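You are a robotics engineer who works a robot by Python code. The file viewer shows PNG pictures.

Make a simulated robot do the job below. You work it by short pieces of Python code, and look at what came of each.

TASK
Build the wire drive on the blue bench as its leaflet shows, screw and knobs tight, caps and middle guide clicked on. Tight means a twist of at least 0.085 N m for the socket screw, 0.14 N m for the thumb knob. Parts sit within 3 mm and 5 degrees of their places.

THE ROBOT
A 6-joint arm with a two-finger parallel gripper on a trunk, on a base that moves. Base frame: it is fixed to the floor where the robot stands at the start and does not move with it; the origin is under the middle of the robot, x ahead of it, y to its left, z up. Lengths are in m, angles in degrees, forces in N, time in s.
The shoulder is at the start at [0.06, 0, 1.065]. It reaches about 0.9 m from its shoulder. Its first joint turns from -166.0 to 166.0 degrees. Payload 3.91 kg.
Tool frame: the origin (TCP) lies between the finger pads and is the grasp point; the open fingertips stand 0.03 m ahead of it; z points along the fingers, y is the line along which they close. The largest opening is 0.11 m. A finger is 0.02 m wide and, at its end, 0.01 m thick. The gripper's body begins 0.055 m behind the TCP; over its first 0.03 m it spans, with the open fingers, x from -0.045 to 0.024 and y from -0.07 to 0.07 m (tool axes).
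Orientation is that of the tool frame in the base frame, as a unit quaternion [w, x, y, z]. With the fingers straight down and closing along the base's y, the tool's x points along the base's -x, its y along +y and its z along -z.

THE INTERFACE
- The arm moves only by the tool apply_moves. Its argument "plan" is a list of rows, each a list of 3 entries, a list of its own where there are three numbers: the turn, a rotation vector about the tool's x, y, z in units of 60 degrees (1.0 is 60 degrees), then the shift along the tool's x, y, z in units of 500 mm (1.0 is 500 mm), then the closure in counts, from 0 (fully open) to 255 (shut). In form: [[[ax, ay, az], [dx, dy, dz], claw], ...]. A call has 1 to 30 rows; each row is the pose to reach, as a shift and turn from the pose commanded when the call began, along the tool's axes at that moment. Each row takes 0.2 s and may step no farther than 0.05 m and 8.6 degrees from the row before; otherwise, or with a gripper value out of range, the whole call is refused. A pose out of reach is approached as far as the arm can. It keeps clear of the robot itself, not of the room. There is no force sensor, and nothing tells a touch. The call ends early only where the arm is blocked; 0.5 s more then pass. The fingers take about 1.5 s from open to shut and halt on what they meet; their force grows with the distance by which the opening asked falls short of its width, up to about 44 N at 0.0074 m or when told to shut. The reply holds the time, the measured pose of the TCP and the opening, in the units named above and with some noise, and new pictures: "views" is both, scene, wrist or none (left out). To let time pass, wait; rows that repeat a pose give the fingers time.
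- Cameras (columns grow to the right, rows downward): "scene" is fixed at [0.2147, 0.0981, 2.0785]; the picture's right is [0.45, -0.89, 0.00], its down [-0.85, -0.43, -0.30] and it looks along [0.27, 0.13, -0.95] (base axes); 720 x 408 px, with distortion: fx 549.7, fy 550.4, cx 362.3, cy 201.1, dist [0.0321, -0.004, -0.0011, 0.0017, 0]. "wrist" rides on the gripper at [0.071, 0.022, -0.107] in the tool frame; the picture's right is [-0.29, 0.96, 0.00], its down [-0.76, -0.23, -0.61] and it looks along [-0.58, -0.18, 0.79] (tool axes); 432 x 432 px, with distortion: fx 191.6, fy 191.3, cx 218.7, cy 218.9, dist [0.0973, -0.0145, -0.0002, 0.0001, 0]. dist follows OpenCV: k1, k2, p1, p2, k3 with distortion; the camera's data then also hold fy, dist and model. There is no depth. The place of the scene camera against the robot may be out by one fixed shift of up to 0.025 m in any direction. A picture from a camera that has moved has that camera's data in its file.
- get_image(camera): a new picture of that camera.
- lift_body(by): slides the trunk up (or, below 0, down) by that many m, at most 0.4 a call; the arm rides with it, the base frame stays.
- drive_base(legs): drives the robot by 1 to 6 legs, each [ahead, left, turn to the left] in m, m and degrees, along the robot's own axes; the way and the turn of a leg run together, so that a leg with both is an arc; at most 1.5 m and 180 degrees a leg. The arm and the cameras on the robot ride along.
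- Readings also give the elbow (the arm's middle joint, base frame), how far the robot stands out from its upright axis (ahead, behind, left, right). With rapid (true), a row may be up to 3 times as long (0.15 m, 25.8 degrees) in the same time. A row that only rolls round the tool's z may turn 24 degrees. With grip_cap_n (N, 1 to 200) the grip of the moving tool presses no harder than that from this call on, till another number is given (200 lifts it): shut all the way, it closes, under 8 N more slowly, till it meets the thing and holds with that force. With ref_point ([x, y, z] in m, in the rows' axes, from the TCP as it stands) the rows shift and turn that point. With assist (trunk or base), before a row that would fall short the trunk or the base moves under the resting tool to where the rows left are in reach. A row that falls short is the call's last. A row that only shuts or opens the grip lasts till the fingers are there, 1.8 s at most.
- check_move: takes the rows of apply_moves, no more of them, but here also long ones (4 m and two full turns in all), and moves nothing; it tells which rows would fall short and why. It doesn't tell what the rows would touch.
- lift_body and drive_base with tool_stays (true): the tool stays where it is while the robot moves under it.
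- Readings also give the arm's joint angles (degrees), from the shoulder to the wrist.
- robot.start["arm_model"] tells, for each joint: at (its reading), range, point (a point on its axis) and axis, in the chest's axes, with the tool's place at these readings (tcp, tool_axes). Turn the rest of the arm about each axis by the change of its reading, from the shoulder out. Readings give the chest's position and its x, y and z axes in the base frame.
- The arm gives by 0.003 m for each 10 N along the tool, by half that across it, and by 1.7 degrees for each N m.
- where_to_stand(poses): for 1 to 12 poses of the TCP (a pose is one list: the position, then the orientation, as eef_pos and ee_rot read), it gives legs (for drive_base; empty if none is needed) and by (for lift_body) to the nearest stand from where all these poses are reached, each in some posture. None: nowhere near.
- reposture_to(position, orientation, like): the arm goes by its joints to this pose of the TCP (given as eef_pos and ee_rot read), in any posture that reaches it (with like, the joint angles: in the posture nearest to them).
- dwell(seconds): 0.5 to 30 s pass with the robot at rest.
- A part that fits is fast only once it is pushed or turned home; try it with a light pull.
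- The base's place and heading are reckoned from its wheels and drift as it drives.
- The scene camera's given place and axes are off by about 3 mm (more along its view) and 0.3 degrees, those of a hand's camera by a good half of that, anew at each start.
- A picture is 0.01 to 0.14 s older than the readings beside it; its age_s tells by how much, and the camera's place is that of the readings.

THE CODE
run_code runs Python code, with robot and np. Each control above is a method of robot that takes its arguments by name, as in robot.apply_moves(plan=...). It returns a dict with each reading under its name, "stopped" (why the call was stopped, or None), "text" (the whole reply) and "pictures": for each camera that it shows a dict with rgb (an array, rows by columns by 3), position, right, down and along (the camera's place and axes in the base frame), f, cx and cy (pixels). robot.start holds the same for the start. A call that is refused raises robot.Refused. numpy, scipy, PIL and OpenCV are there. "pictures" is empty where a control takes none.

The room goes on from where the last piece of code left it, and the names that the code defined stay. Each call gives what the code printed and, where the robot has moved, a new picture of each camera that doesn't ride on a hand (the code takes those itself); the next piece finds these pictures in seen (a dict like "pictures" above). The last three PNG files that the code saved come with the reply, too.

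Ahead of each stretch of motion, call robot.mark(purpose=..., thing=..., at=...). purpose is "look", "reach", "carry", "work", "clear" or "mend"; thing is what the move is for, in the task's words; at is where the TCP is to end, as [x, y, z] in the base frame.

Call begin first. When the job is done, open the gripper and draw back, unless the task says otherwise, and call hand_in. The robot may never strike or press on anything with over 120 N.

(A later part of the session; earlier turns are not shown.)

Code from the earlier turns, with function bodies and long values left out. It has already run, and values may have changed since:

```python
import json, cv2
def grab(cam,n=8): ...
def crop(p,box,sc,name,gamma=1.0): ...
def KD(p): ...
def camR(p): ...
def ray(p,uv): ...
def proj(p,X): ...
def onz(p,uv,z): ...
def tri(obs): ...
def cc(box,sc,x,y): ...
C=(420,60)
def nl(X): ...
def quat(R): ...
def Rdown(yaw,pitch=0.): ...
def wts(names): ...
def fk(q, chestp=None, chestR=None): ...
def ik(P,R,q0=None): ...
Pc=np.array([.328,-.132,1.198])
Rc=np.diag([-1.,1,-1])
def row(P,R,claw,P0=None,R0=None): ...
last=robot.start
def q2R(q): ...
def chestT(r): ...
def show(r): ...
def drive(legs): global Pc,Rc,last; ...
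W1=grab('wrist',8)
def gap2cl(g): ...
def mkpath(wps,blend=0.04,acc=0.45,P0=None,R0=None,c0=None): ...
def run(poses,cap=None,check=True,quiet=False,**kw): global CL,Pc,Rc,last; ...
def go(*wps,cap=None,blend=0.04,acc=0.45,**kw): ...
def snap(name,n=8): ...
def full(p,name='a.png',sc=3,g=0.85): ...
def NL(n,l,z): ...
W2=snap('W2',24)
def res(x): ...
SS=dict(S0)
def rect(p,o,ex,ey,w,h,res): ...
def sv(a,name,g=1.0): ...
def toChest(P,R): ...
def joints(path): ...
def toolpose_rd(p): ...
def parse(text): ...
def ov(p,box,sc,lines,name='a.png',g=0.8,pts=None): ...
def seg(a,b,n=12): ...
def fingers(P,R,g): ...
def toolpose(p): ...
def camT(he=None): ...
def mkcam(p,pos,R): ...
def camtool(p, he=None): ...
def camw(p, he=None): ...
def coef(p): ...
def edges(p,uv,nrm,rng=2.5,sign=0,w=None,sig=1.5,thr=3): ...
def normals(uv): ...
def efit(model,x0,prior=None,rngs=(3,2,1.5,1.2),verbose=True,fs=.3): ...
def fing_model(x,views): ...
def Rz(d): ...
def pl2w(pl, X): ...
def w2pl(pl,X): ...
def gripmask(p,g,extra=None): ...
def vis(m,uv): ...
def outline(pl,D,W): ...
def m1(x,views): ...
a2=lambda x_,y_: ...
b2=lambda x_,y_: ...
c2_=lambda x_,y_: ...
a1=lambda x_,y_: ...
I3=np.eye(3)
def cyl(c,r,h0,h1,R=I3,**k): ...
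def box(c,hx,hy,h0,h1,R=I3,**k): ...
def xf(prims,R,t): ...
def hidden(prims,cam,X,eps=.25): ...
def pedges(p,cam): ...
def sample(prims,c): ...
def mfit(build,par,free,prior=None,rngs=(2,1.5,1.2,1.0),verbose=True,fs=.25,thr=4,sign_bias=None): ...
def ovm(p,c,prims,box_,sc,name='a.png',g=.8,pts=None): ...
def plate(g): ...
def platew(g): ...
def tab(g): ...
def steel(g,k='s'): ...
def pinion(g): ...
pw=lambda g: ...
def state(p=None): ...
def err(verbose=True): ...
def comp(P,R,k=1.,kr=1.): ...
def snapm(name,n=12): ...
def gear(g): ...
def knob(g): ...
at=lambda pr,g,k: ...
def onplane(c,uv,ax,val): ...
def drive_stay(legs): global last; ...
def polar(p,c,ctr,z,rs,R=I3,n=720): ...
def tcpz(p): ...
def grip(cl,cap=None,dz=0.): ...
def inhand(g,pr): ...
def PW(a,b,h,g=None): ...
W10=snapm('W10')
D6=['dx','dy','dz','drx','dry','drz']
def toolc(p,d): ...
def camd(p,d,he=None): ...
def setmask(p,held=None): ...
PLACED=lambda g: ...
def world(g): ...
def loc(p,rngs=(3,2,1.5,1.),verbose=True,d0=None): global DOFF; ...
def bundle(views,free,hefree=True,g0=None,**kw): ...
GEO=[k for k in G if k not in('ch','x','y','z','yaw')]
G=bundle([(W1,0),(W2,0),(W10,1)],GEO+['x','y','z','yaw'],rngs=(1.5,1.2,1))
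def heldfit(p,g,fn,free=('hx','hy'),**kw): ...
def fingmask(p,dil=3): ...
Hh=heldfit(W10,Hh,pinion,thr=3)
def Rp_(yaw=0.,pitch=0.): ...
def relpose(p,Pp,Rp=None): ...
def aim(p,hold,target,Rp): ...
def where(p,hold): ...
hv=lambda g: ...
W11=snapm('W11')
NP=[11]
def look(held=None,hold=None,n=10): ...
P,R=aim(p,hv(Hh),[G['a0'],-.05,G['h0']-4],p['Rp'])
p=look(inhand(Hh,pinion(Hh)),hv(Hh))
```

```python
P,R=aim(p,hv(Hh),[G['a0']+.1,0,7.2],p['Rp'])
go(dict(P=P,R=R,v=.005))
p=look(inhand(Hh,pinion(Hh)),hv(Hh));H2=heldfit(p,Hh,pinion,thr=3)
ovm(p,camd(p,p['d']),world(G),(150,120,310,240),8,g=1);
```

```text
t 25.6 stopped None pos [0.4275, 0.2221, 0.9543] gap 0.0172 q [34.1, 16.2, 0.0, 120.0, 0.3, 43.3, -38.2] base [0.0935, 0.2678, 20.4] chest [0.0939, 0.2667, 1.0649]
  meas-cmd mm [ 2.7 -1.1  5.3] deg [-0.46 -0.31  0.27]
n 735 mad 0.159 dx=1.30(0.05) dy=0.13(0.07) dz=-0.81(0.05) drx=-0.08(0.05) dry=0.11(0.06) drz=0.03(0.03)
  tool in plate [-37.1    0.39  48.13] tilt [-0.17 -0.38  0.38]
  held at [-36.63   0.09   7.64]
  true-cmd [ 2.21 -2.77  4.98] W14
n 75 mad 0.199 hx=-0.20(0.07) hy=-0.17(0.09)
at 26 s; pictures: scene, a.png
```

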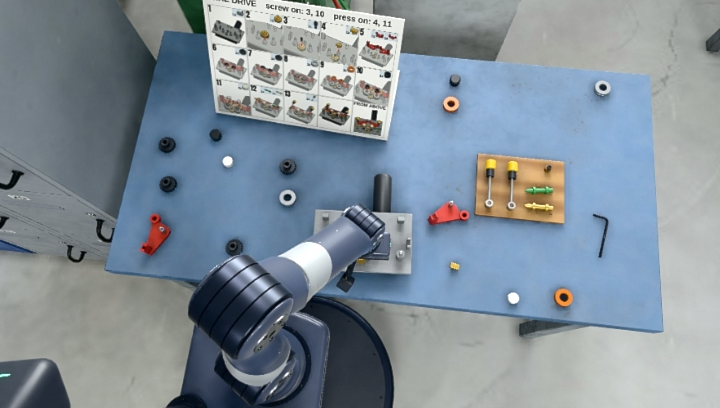

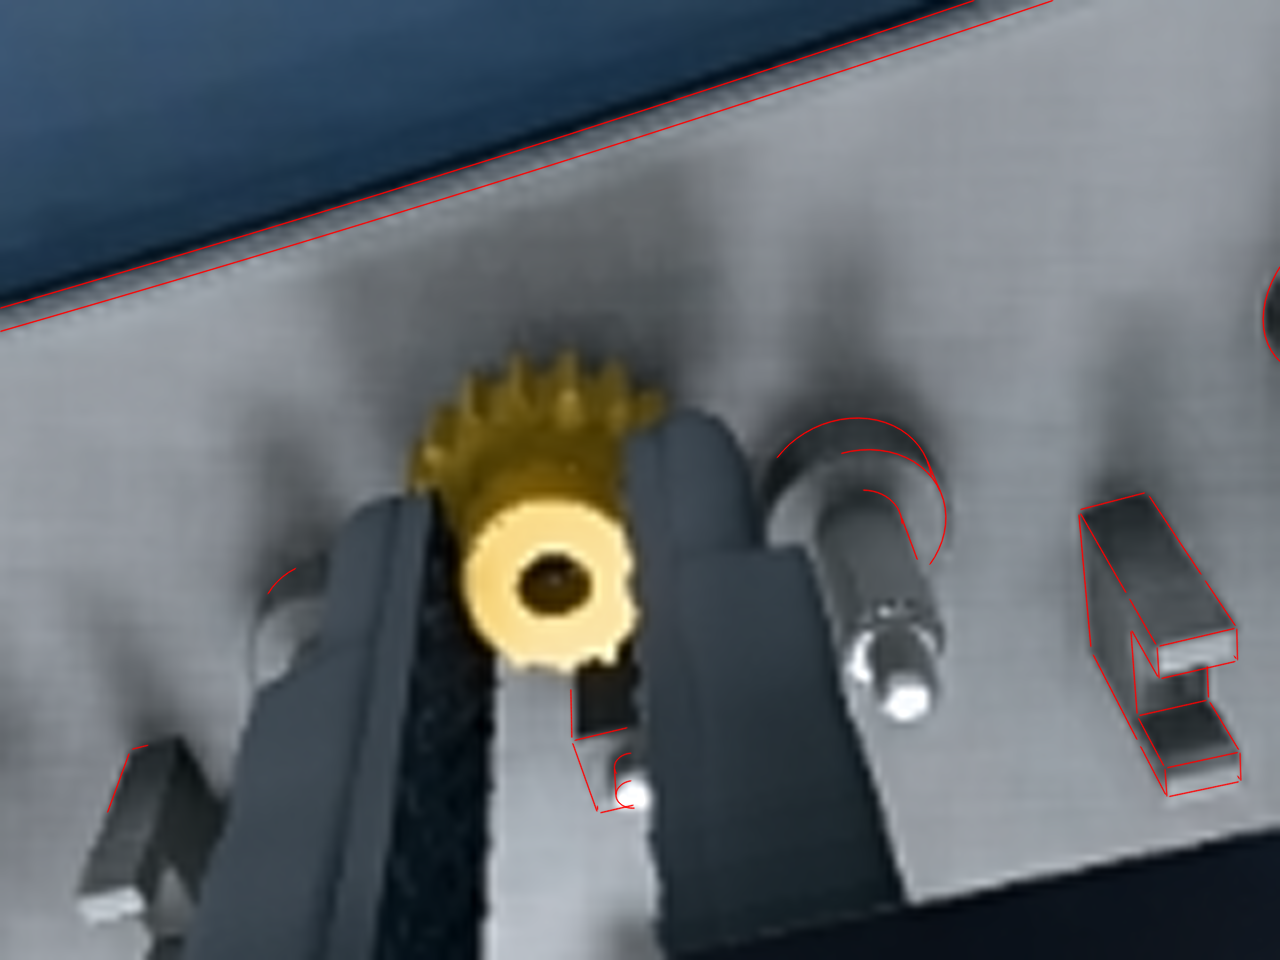

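```python
robot.mark(purpose='clear',thing='brass pinion',at=[float(v) for v in Pc+[0,0,.05]])
run([(Pc,Rc,gap2cl(.024))]+mkpath([dict(P=Pc+[0,0,.048],v=.025)],c0=gap2cl(.024)))
p=look();W15=p
G.update(pr=14.2,ph1=9.,ph2=18.2,phr=9.2,pri=3.35,pa=G['a0'],pb=0.,pz=7.6)
pinP=lambda g:xf(pinion(g),I3,np.array([g['pa'],g['pb'],g['pz']]))
def onplate(g,pr): return xf(pr,Rz(g['yaw']),np.array([g['x'],g['y'],g['z']]))
g=mfit(lambda g:[(p,camd(p,p['d']),onplate(g,pinP(g)))],G,['pa','pb','phr','pri'])
ovm(p,camd(p,p['d']),onplate(g,pinP(g)+plate(g)),(170,110,290,210),12,g=1);
```

```text
t 27.3 stopped None pos [0.4268, 0.22, 1.0024] gap 0.0238 q [34.5, 9.2, 0.0, 116.8, 0.2, 53.6, -38.5] base [0.0935, 0.2679, 20.4] chest [0.0935, 0.2669, 1.0649]
  meas-cmd mm [ 2.  -3.2  5.4] deg [-0.35 -0.29  0.27]
n 1162 mad 0.141 dx=1.32(0.10) dy=0.69(0.10) dz=0.85(0.07) drx=0.04(0.05) dry=-0.04(0.07) drz=0.06(0.03)
  tool in plate [-39.03  -0.43  95.91] tilt [-0.1  -0.44  0.37]
  true-cmd [ 0.29 -3.59  4.76] W15
n 103 mad 0.130 pa=-36.87(0.09) pb=0.06(0.08) phr=9.40(0.07) pri=3.29(0.12)
at 27 s; pictures: scene, a.png
```

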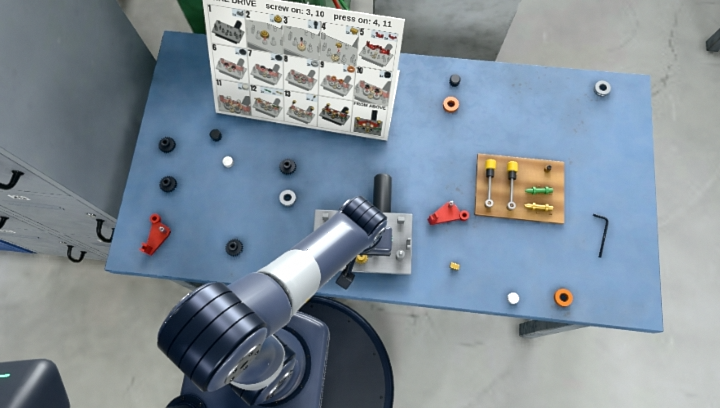

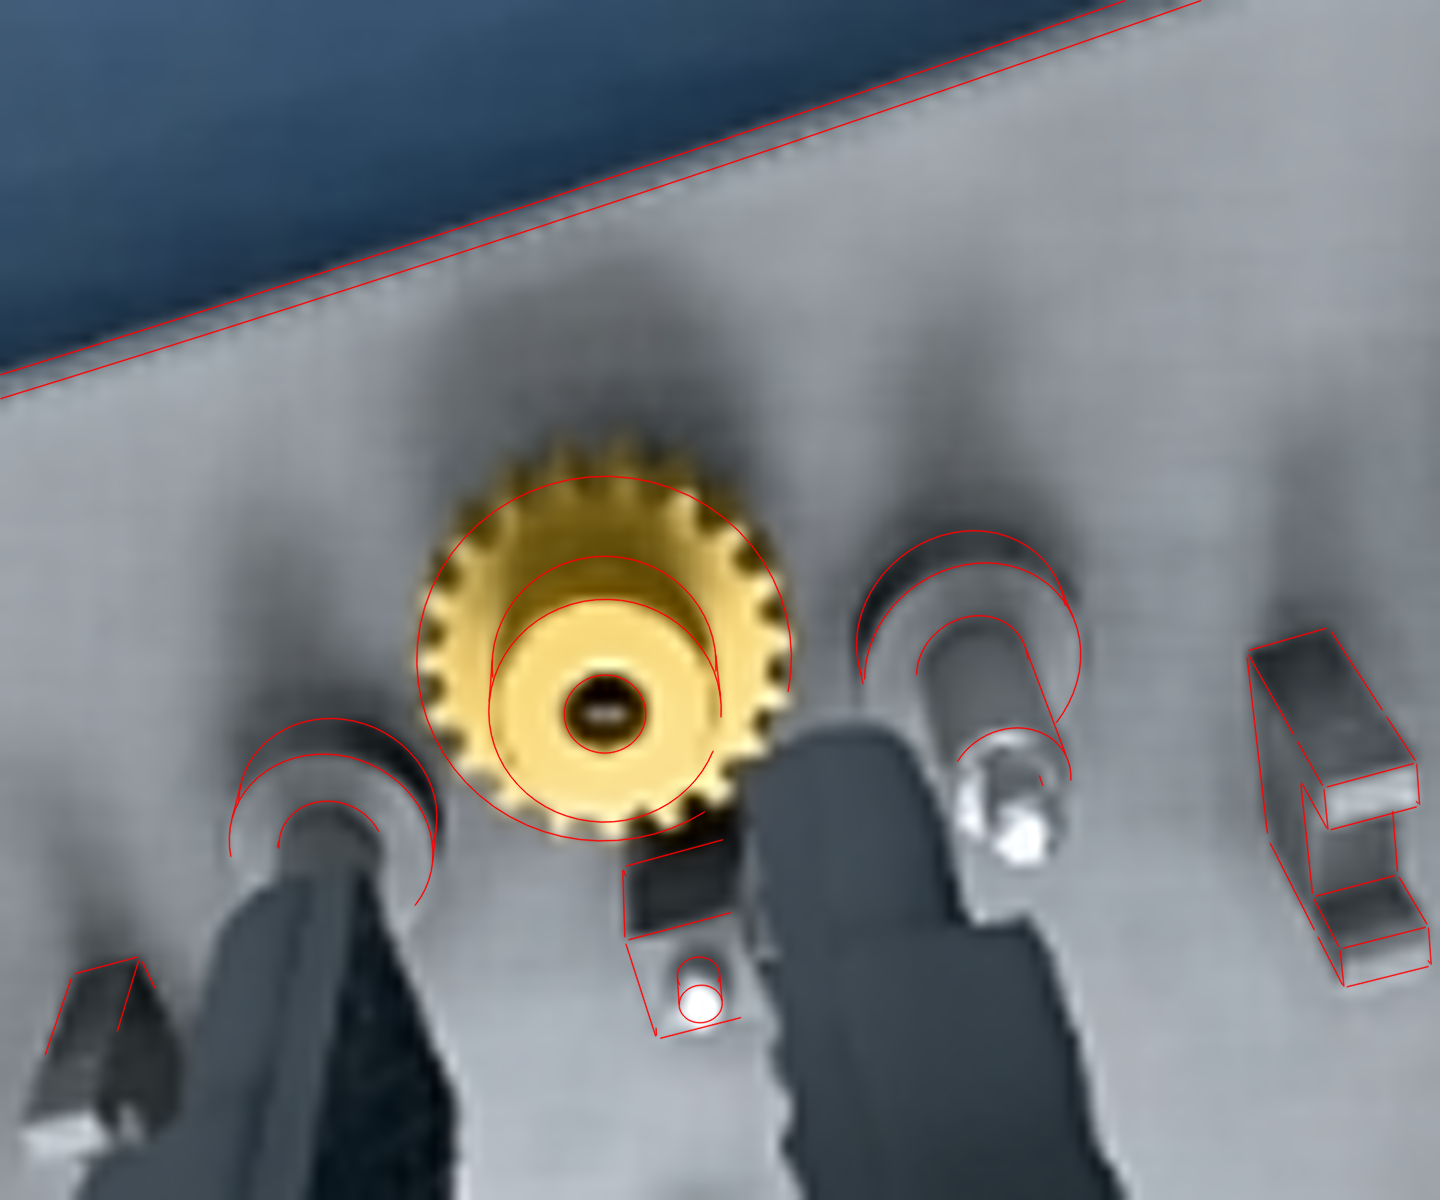

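```python
G.update(pa=G['a0'],pb=0.,ph2=19.7,ph1=10.3,phr=9.3,pri=3.28)
PLACED=lambda g:pinP(g)
robot.mark(purpose='reach',thing='socket screw',at=[0.8097,-0.0639,0.915])
def resync():
    global Pc,Rc
    P,R=state();Pc=(P+np.array(last['eef_pos']))/2;Rc=R
drive([[0.,-0.134,0.]]);err()
resync()
W16=snapm('W16',8)
go(dict(P=[.66,.02,1.0],R=Rdown(24)),dict(P=[.8097,-.0639,.955],R=Rdown(24),cl=gap2cl(.03)),blend=.08);err()
W17=snapm('W17');NP[0]=17;full(W17,sc=4)
```

```text
t 28.6 stopped None pos [0.4707, 0.0992, 1.0016] gap 0.0238 q [34.4, 9.2, 0.0, 116.8, 0.2, 53.5, -38.5] base [0.1375, 0.1438, 20.5] chest [0.1384, 0.144, 1.0647]
  tcp [ 471.5   99.4 1001.6] err mm [ 1.7 -1.4  4.6] deg [-0.32 -0.24  0.11]
t 31.8 stopped None pos [0.8119, -0.0643, 0.9561] gap 0.029 q [40.9, 68.0, 0.0, 28.6, -0.1, 83.2, -44.5] base [0.1375, 0.1436, 20.5] chest [0.1404, 0.144, 1.0646]
  meas-cmd mm [ 2.2 -0.4  1.1] deg [-0.2  -0.16  0.13]
  tcp [812.9 -64.2 955.6] err mm [ 3.2 -0.3  0.6] deg [-0.17 -0.1   0.16]
at 32 s; pictures: scene, a.png
```

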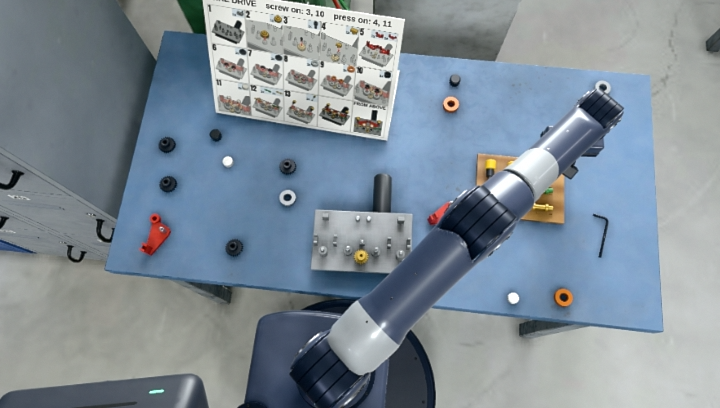

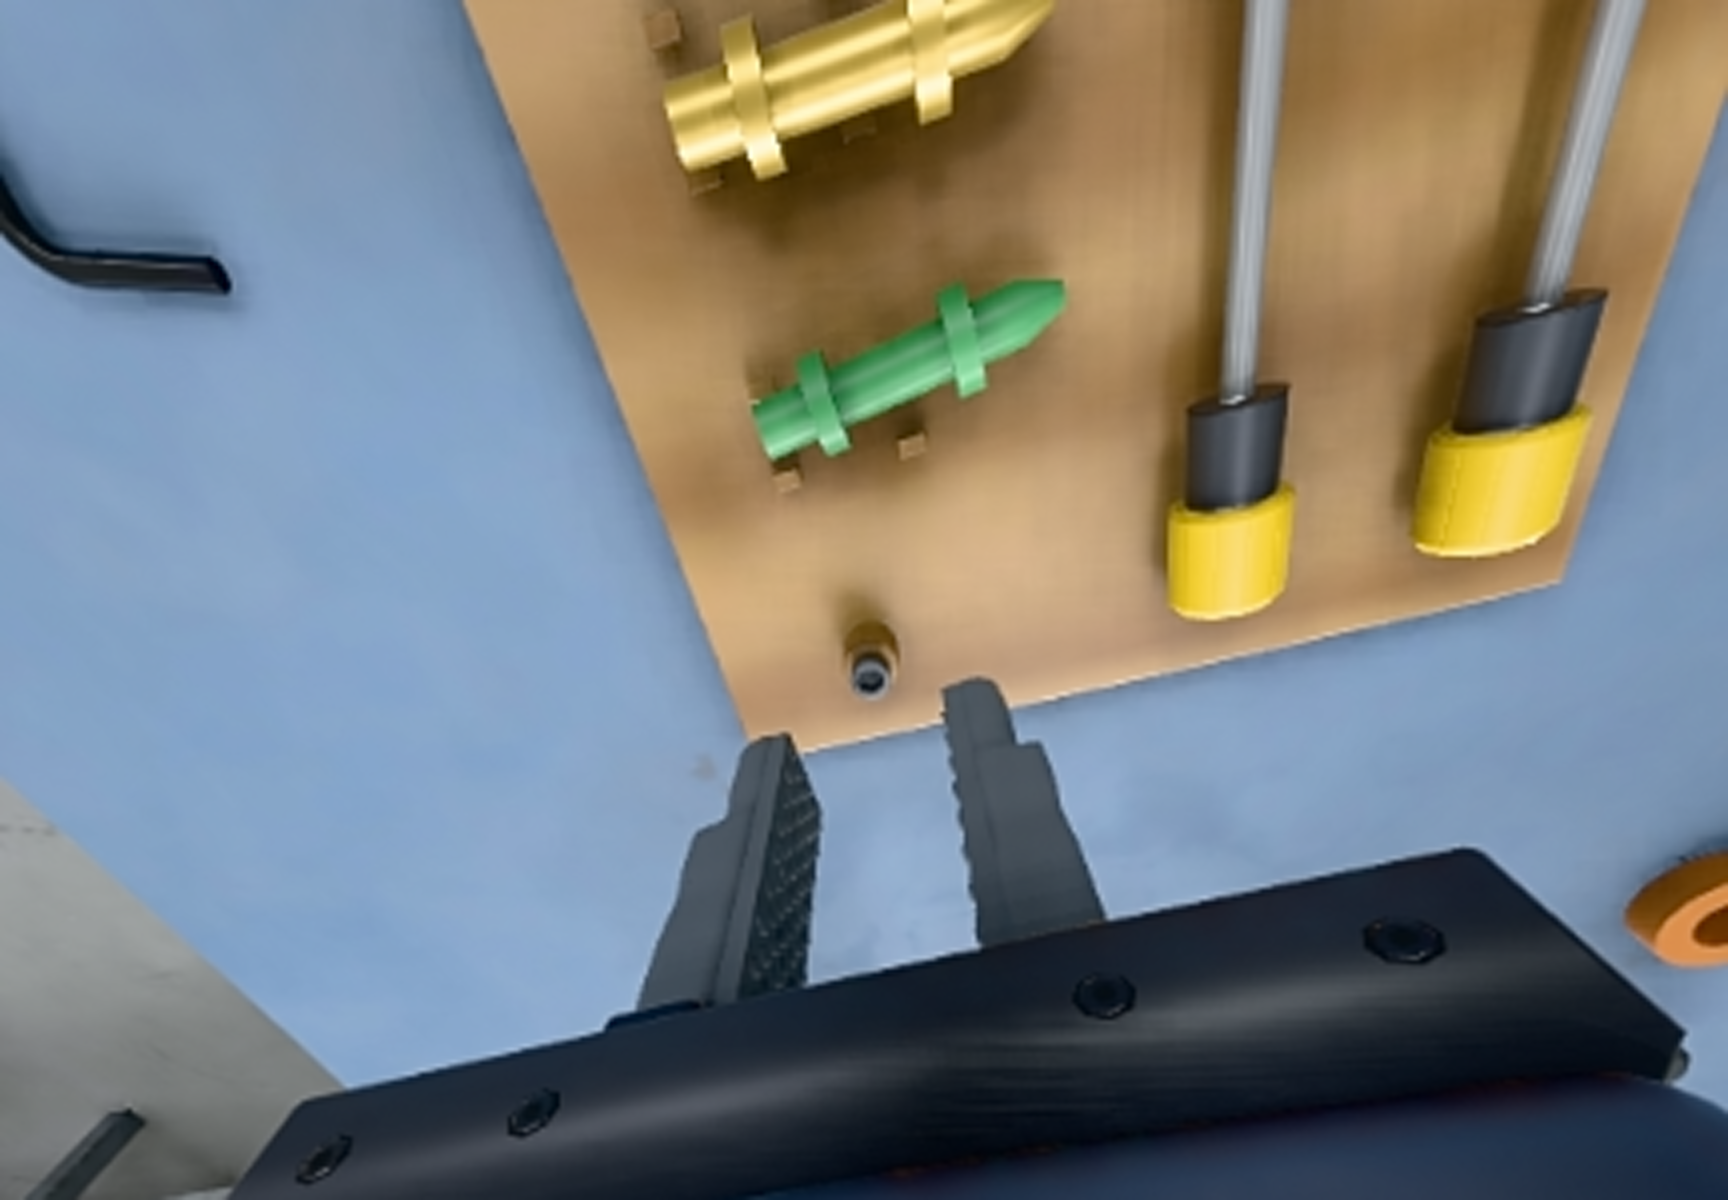

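```python
crop(W17,(203,148,233,180),30,'a.png',1.0)
full(W16,'b.png',sc=4)
loc(W16)
```

```text
n 913 mad 0.213 dx=0.80(0.14) dy=-0.56(0.09) dz=0.43(0.21) drx=-0.14(0.06) dry=-0.02(0.07) drz=0.20(0.03)
  tool in plate [ -46.88 -129.77   96.13] tilt [-0.24 -0.38  0.47]
at 32 s; pictures: a.png, b.png
```

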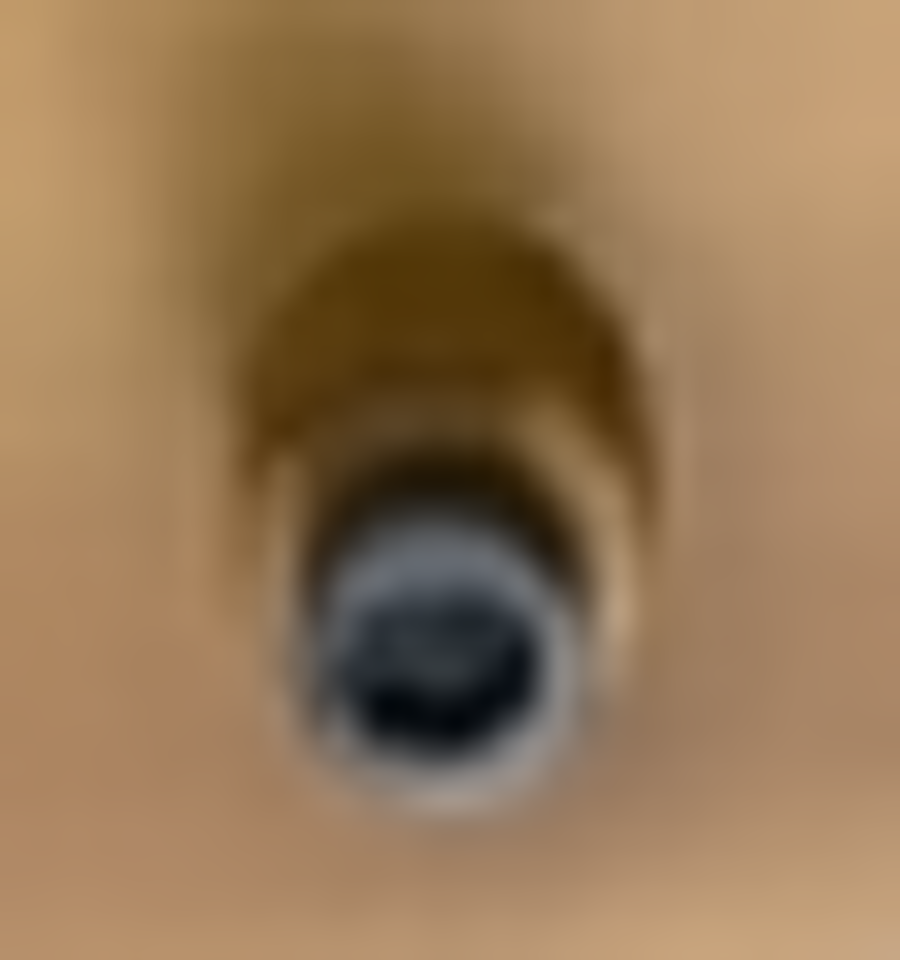

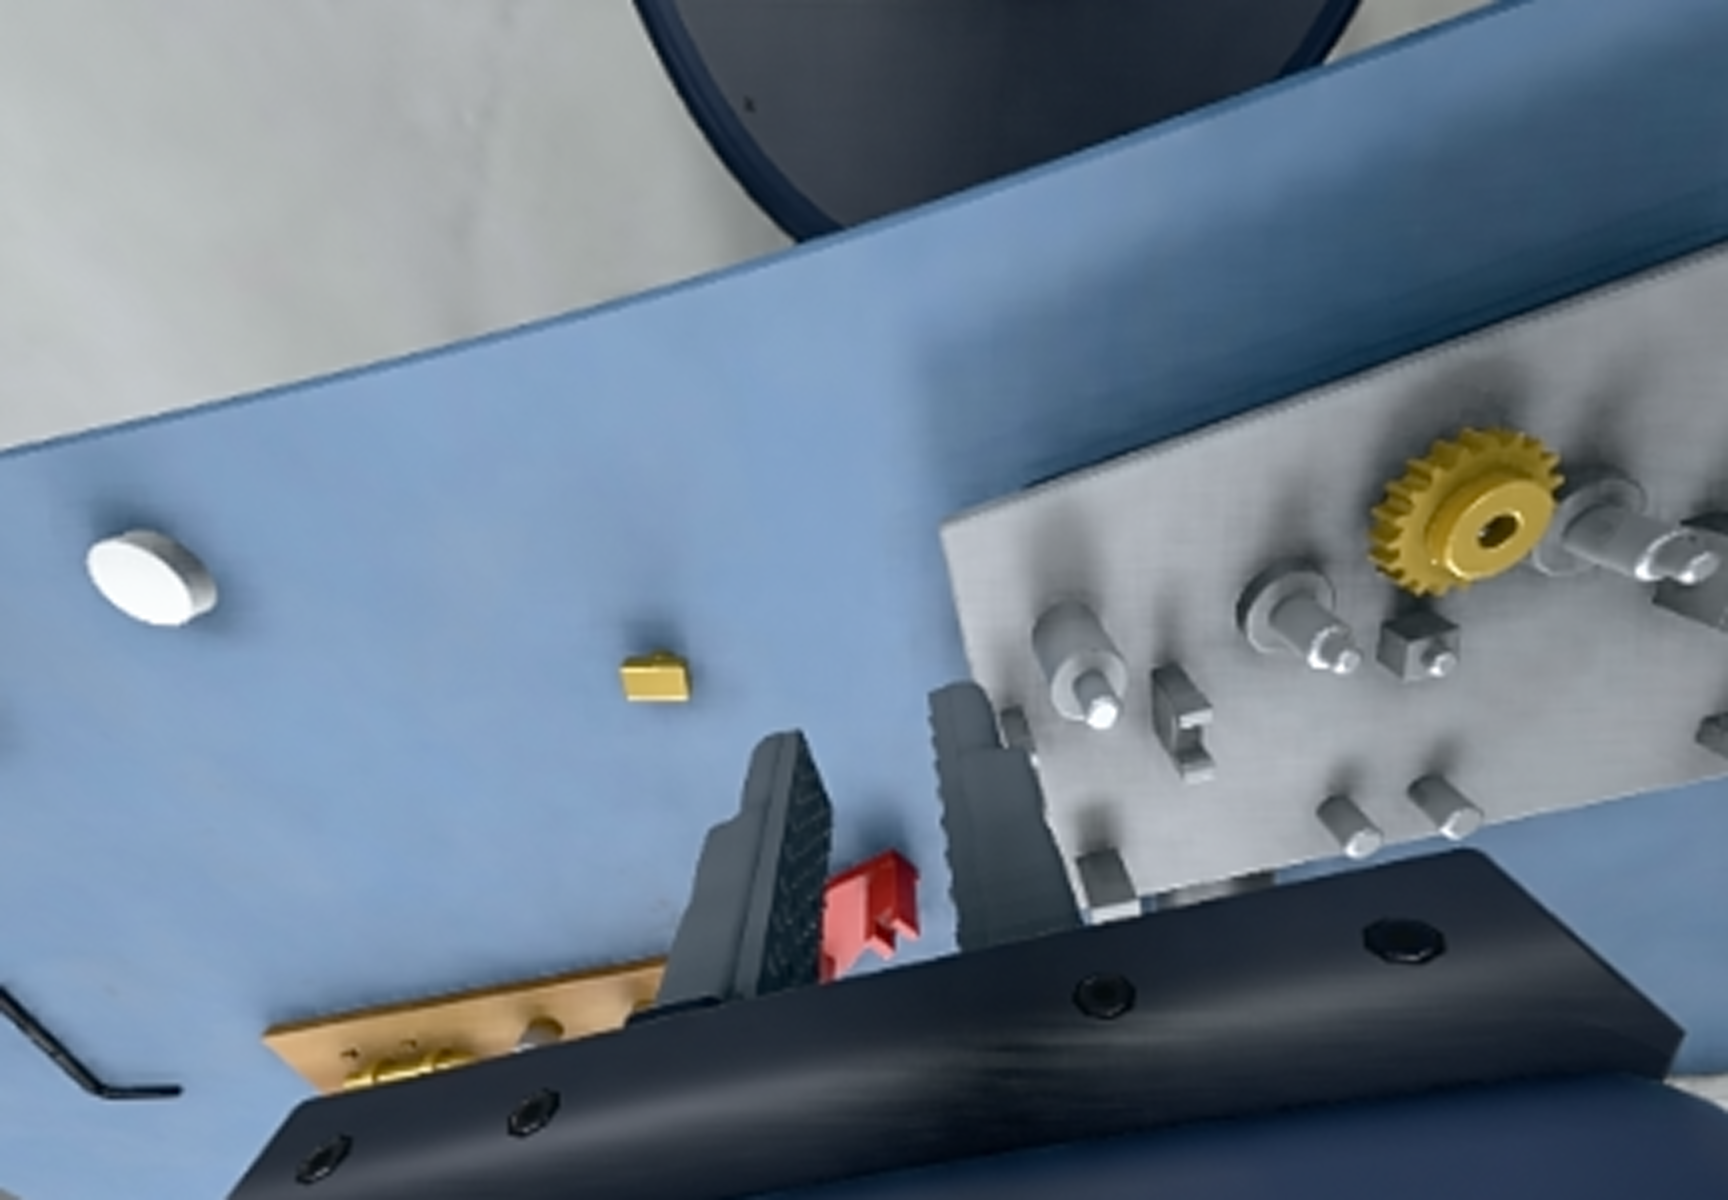

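```python
W15['placed']=W16['placed']=pinP
G=bundle([(W1,0),(W2,0),(W10,1),(W15,1),(W16,1)],GEO+['x','y','z','yaw','pa','pb','ph1','ph2','phr','pri'],rngs=(1.5,1.2,1))
cs=[onz(SS,cc(C,6,*u),.868)*1000 for u in [(330,925),(862,978),(866,608),(346,562)]]
ctr=np.mean(cs,0);dv=cs[3]-cs[0];print(ctr,np.linalg.norm(dv),np.linalg.norm(cs[1]-cs[0]))
Bd=dict(bx=ctr[0],by=ctr[1],byaw=np.degrees(np.arctan2(dv[1],dv[0])),bD=np.linalg.norm(dv),bW=np.linalg.norm(cs[1]-cs[0]),zb=868.,zt=860.5)
board=lambda g:[box((g['bx'],g['by']),g['bD']/2,g['bW']/2,g['zt'],g['zb'],R=Rz(g['byaw']),n=40,use='tb')]
W17['d']=W16['d']*[1,1,0,0,0,0]
vs=[W1,W2,W10,W16,W17]
Bd=mfit(lambda g:[(p,camd(p,p['d']),board(g)) for p in vs],Bd,list(Bd),rngs=(4,3,2,1.5,1))
ovm(W17,camd(W17,W17['d']),board(Bd),(100,0,432,220),5)
ovm(W16,camd(W16,W16['d']),world(G),(220,70,432,240),8,'b.png',g=1);
```

```text
n 6150 mad 0.144 D=133.62(0.37) W=214.31(0.58) T=7.74(0.19) a0=-37.72(0.16) r0c=8.48(0.08) h0c=8.31(0.43) r0=4.91(0.07) h0=21.07(0.47) r0h=2.69(0.09) a1=-23.74(0.10) b1=30.03(0.09) r1c=9.48(0.04) h1c=7.89(0.15) r1=4.86(0.03) h1=31.45(0.18) r1s=2.57(0.07) h1s=39.42(0.23) am=-5.09(0.07) mx=5.30(0.08) my=5.46(0.07) hm=14.17(0.18) rm=2.34(0.09) hmp=20.23(0.30) ap=46.94(0.17) bp=12.07(0.06) rp=4.76(0.05) hp=19.95(0.19) at=-31.16(0.10) bt=82.25(0.22) rt=8.90(0.03) ht=31.06(0.14) rtp=3.82(0.03) htp=46.66(0.17) bf1=57.92(0.16) bf2=100.03(0.27) fw=3.61(0.03) fi=5.77(0.05) fo=9.65(0.05) hf=28.05(0.14) hs=18.77(0.15) ar=47.12(0.18) rx=3.87(0.10) ry=6.85(0.06) hr=26.98(0.24) x=462.04(0.53) y=236.38(0.51) z=905.85(0.68) yaw=24.15(0.07) pa=-37.75(0.14) pb=0.28(0.08) ph1=11.32(0.29) ph2=20.00(0.21) phr=9.13(0.05) pri=3.20(0.07) dx0=-0.31(0.50) dy0=-0.19(0.50) dz0=0.13(0.56) drx0=0.01(0.07) dry0=-0.07(0.07) drz0=-0.05(0.07) dx1=0.27(0.49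) dy1=0.20(0.49) dz1=-0.24(0.32) drx1=-0.02(0.05) dry1=-0.13(0.05) drz1=0.05(0.07) dx2=0.52(0.51) dy2=-0.84(0.50) dz2=0.56(0.34) drx2=0.09(0.05) dry2=0.09(0.06) drz2=0.11(0.07) dx3=1.41(0.51) dy3=0.62(0.51) dz3=0.78(0.32) drx3=0.07(0.05) dry3=-0.07(0.06) drz3=0.08(0.08) dx4=0.80(0.52) dy4=-0.44(0.56) dz4=0.65(0.36) drx4=-0.21(0.06) dry4=-0.02(0.07) drz4=0.16(0.08)
[744.3522 -26.1009 868.    ] 148.465404007856 198.6243882607148
n 662 mad 0.152 bx=747.15(0.08) by=-27.03(0.05) byaw=20.68(0.04) bD=150.02(0.10) bW=201.17(0.14) zb=867.59(0.12) zt=867.59(0.12)
at 32 s; pictures: a.png, b.png
```

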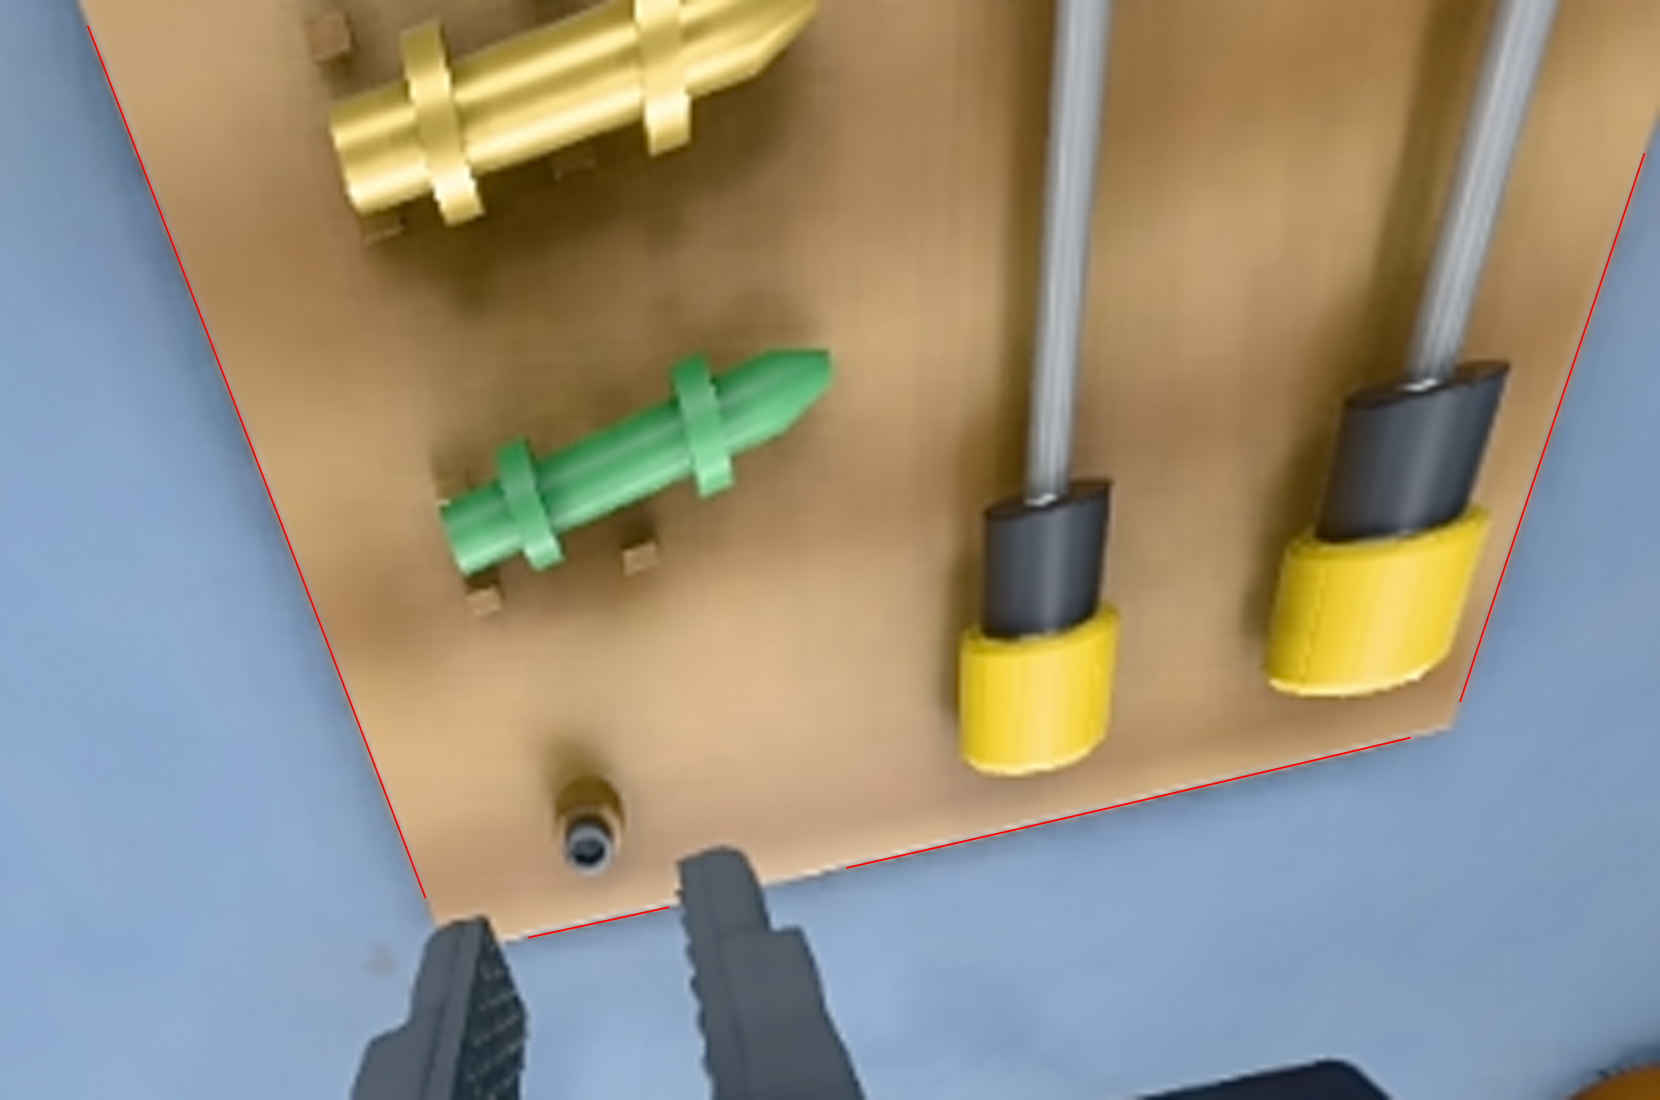

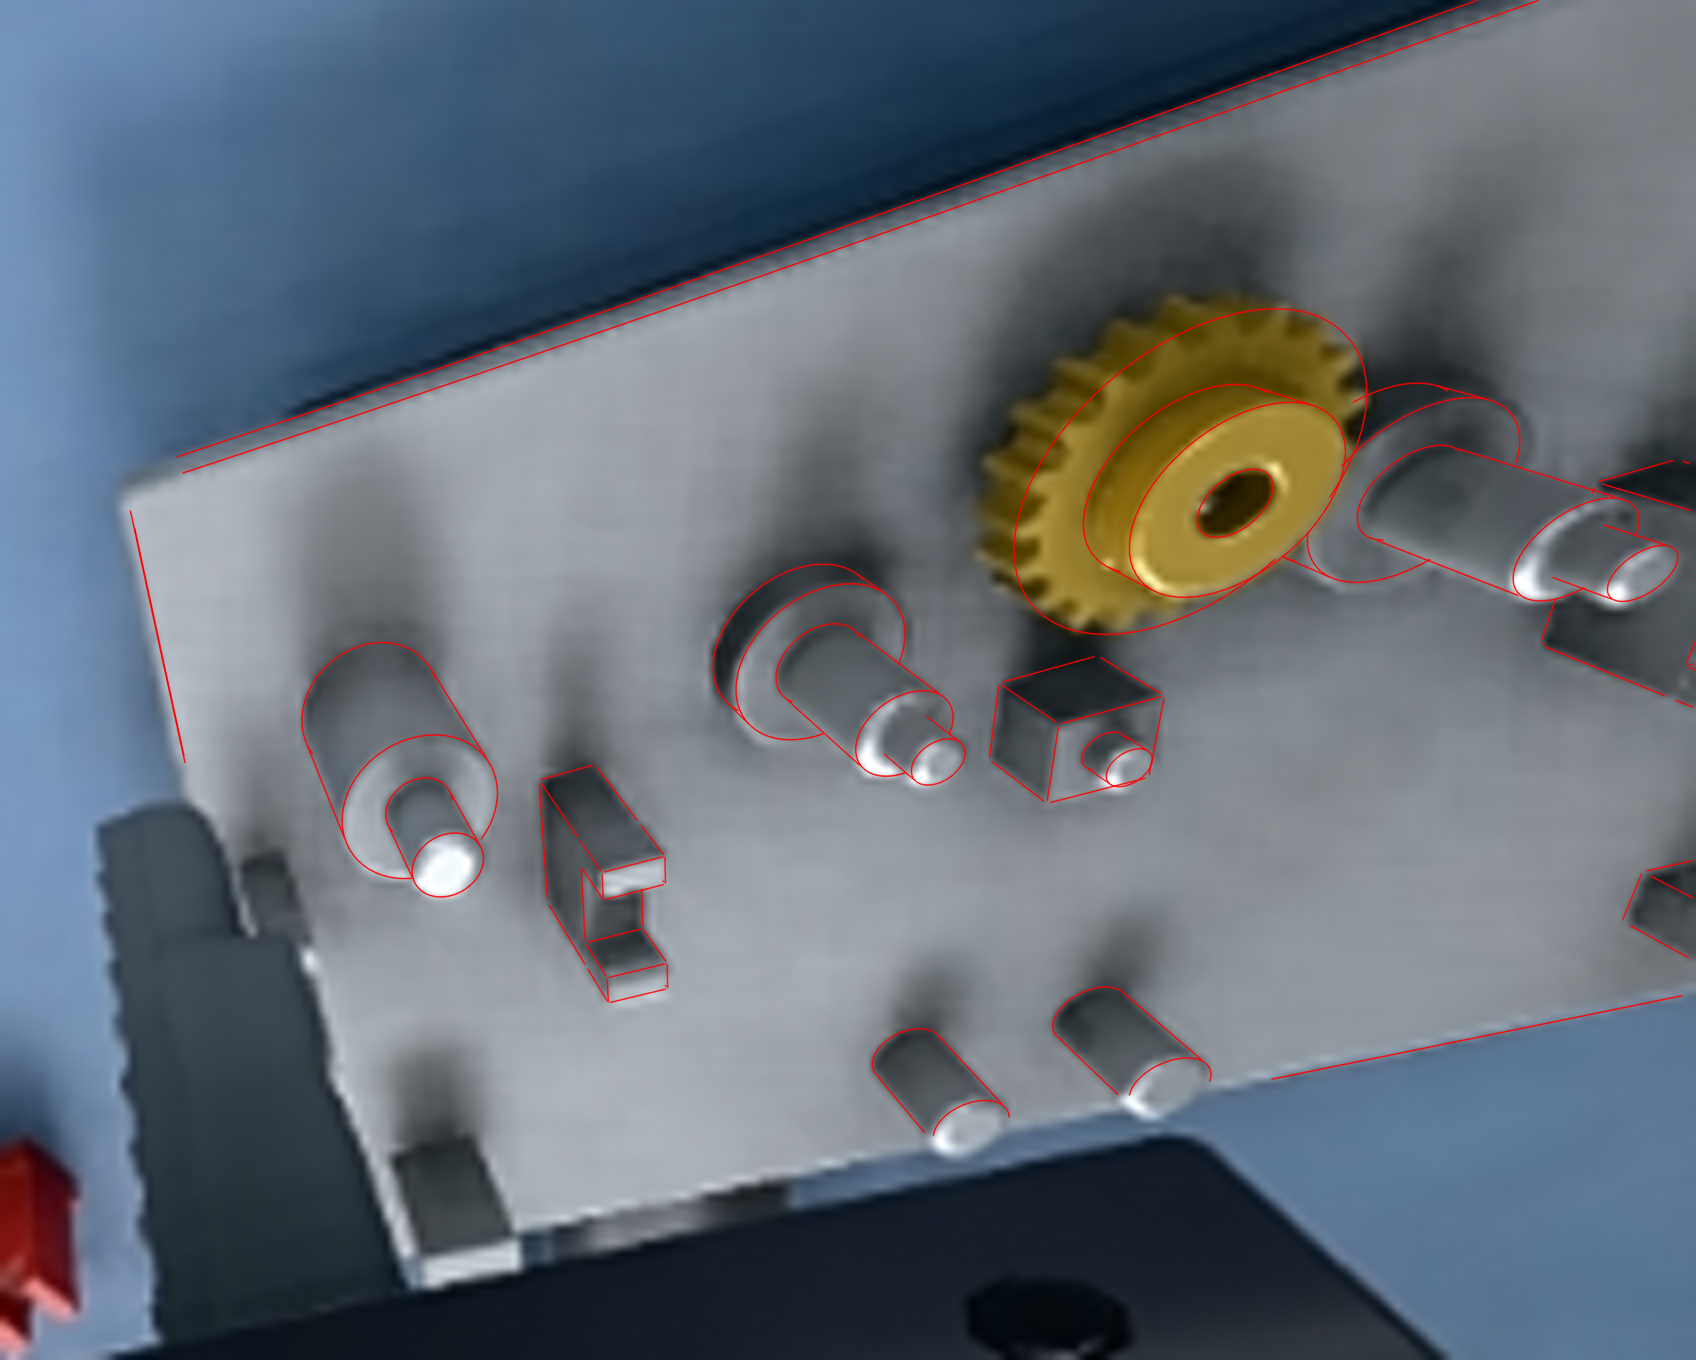

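```python
G.update(pz=8.,ph2=19.6,ph1=10.,pa=G['a0'],pb=0.)
scr=lambda g:[cyl((g['sx'],g['sy']),g['br'],g['zb'],g['z1']),cyl((g['sx'],g['sy']),g['hr'],g['z1'],g['z2']),cyl((g['sx'],g['sy']),2.9,g['z1'],g['z2'],hole=1,wt=.5)]
X=onz(camw(W17),cc((203,148),30,442,668),.890)*1000
Sc=dict(sx=X[0],sy=X[1],br=7.,zb=868.,z1=883.,z2=890.,hr=5.)
Sc=mfit(lambda g:[(W17,camw(W17),scr(g))],Sc,['sx','sy','br','z1','z2','hr'],thr=3)
ovm(W17,camw(W17),scr(Sc),(203,148,233,180),30,g=1);
print(tri([(SS,cc(C,6,772,645)),(camw(W17),cc((203,148),30,442,668))]))
```

```text
n 136 mad 0.098 sx=814.21(0.23) sy=-65.85(0.08) br=7.16(0.12) z1=882.13(0.65) z2=888.46(0.63) hr=4.86(0.09)
(array([ 0.8188, -0.0657,  0.8734]), [array([ 0.1063, -0.7119]), array([-0.321, -1.637])])
at 32 s; pictures: a.png
```

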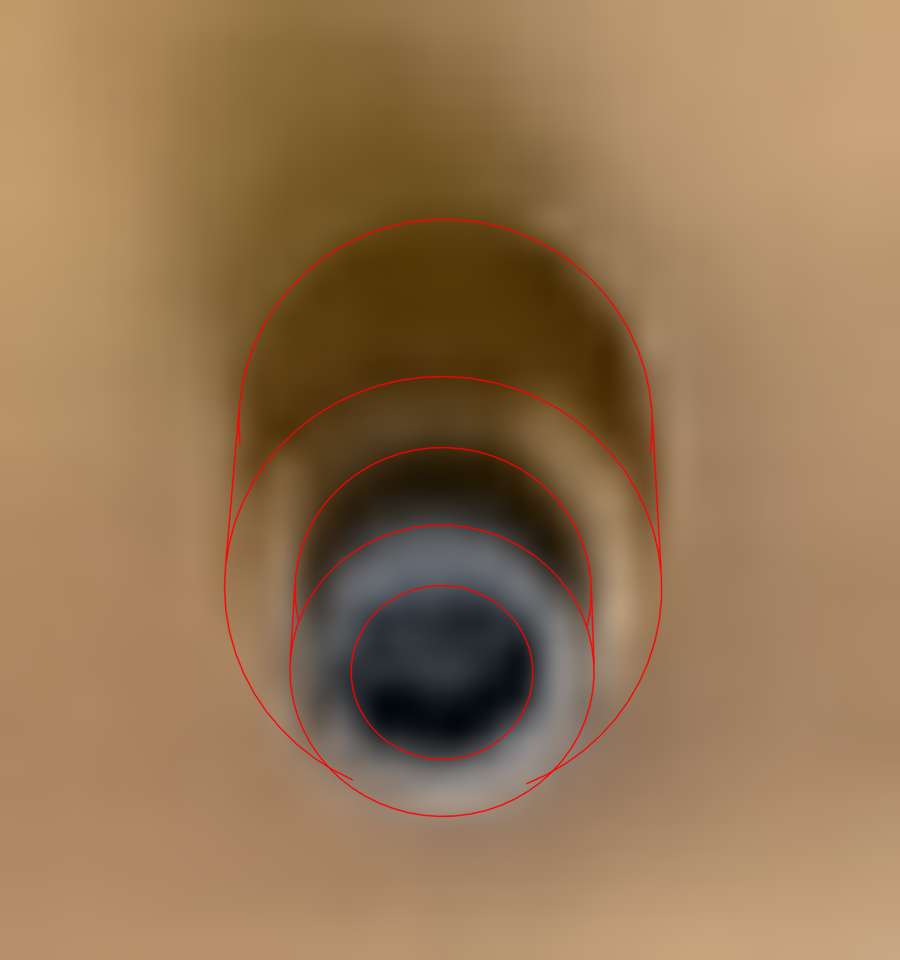

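```python
def rel(p,P,R=None):
    """command so that the tool, as read in picture p, goes to P (m) / R"""
    Pt,Rt=toolpose(p);return p['Pc']+np.asarray(P,float)-Pt,(p['Rc'] if R is None else R@Rt.T@p['Rc'])
def snapn(n=10):
    NP[0]+=1;p=snapm('W%d'%NP[0],n);print('  W%d'%NP[0],tcpz(p));return p
P,R=rel(W17,[Sc['sx']/1000,Sc['sy']/1000,.924],Rdown(24))
go(dict(P=P,R=R,cl=gap2cl(.02),v=.018))
p=snapn();W18=p
def mv2(views,prims,par,free,sd=(.6,.6,.5,.08,.08,.08),prior=None,**kw):
    """fit an object over views, first view fixed, others with small pose freedom"""
    par=dict(par);fr=list(free);pri=dict(prior or {})
    for i,p in enumerate(views[1:]):
        for j,k in enumerate(D6): par[k+str(i)]=0.;fr.append(k+str(i));pri[k+str(i)]=sd[j]*1.4
    def build(g): return [(views[0],camw(views[0]),prims(g))]+[(p,camd(p,[g[k+str(i)] for k in D6]),prims(g)) for i,p in enumerate(views[1:])]
    g=mfit(build,par,fr,prior=pri,**kw);mv2.cams=[b[1] for b in build(g)];return {k:v for k,v in g.items() if k[:-1] not in D6}
Bd['zt']=860.5;boardt=lambda g:[dict(board(g)[0],use='t',n=100)]
Sc=mv2([W18,W17],lambda g:scr(g)+boardt(g),{**Bd,**Sc},['sx','sy','br','z1','z2','hr','bx','by','zb','byaw'],prior=dict(zb=1.),thr=3)
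def intool(p,X): Pt,Rt=toolpose(p);return Rt.T@(np.asarray(X,float)-Pt*1000)
print('head top in tool',intool(W18,[Sc['sx'],Sc['sy'],Sc['z2']]))
ovm(W18,camw(W18),scr(Sc),(190,160,250,215),18,g=1);
```

```text
t 33.0 stopped None pos [0.8131, -0.0649, 0.9227] gap 0.0192 q [41.1, 70.7, 0.0, 28.7, 0.2, 81.0, -44.7] base [0.1375, 0.1436, 20.5] chest [0.1404, 0.1439, 1.0646]
  meas-cmd mm [ 2.1  0.6 -0.7] deg [0.23 0.22 0.39]
  W18 [813.8 -65.7 922.8]
n 651 mad 0.081 sx=814.12(0.17) sy=-66.20(0.06) br=7.04(0.07) z1=881.05(0.39) z2=887.62(0.38) hr=4.78(0.05) bx=746.14(0.09) by=-26.97(0.04) zb=866.86(0.11) byaw=20.57(0.04) dx0=-0.23(0.19) dy0=-0.25(0.14) dz0=-0.70(0.20) drx0=-0.05(0.08) dry0=-0.05(0.08) drz0=-0.02(0.05)
head top in tool [-0.1877 -0.867  35.2067]
at 33 s; pictures: scene, a.png
```

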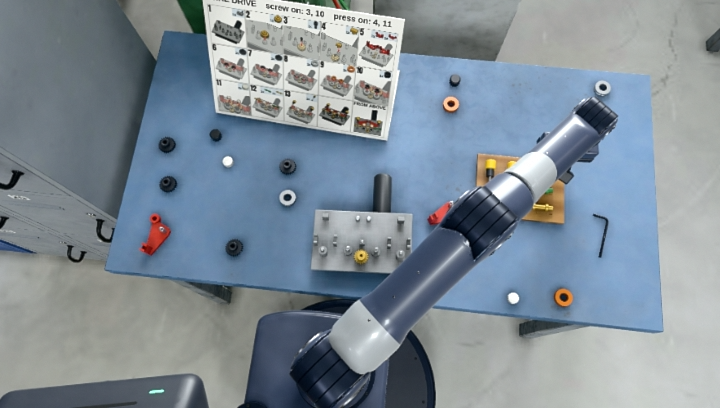

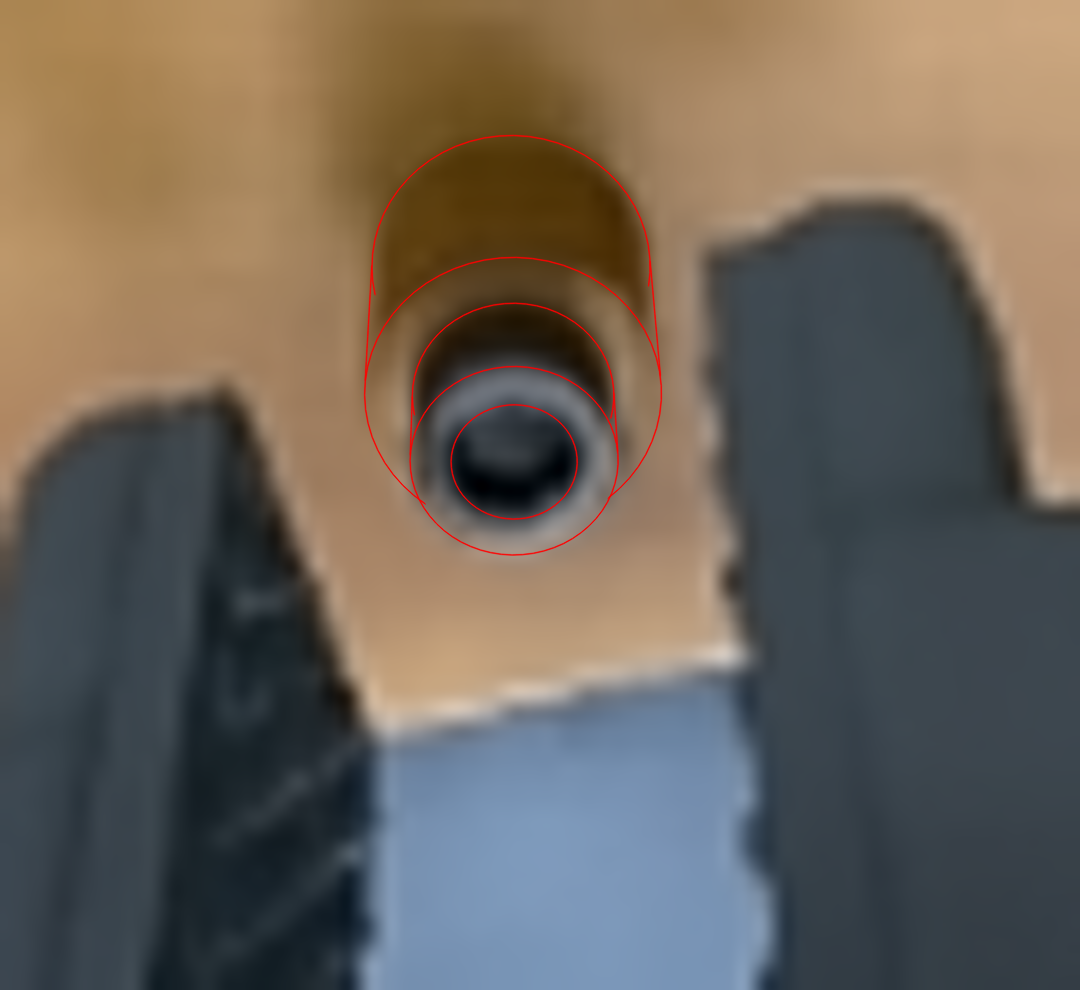

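```python
def toolshift(d): return Pc+Rc@np.asarray(d,float)/1000
go(dict(P=toolshift([-.2,-.65,10.5]),v=.008))
p=snapn();W19=p
Sc2=mv2([W19,W18,W17],lambda g:scr(g)+boardt(g),{**Bd,**Sc},['sx','sy','br','z1','z2','hr','bx','by','zb','byaw'],prior=dict(zb=1.),thr=3)
print('head top in tool',intool(W19,[Sc2['sx'],Sc2['sy'],Sc2['z2']]),intool(W19,[Sc2['sx'],Sc2['sy'],Sc2['z1']]))
ovm(W19,camw(W19),scr(Sc2),(190,165,250,215),14,g=1);
```

```text
t 33.8 stopped None pos [0.8142, -0.0655, 0.9121] gap 0.0192 q [41.2, 71.4, 0.0, 29.1, 0.2, 79.9, -44.8] base [0.1375, 0.1436, 20.5] chest [0.1405, 0.1439, 1.0646]
  meas-cmd mm [ 2.8  0.5 -0.8] deg [0.23 0.22 0.39]
  W19 [813.5 -66.7 912.5]
n 925 mad 0.080 sx=814.25(0.21) sy=-66.33(0.06) br=7.03(0.06) z1=881.21(0.39) z2=888.01(0.37) hr=4.75(0.04) bx=746.31(0.19) by=-27.06(0.04) zb=867.32(0.27) byaw=20.55(0.03) dx0=0.05(0.20) dy0=-0.11(0.10) dz0=0.55(0.27) drx0=-0.02(0.08) dry0=-0.04(0.09) drz0=-0.03(0.05) dx1=-0.09(0.23) dy1=-0.39(0.14) dz1=-0.27(0.28) drx1=-0.04(0.08) dry1=-0.06(0.08) drz1=-0.04(0.05)
head top in tool [-0.848  -0.1683 24.5091] [-0.8598 -0.219  31.3061]
at 34 s; pictures: scene, a.png
```

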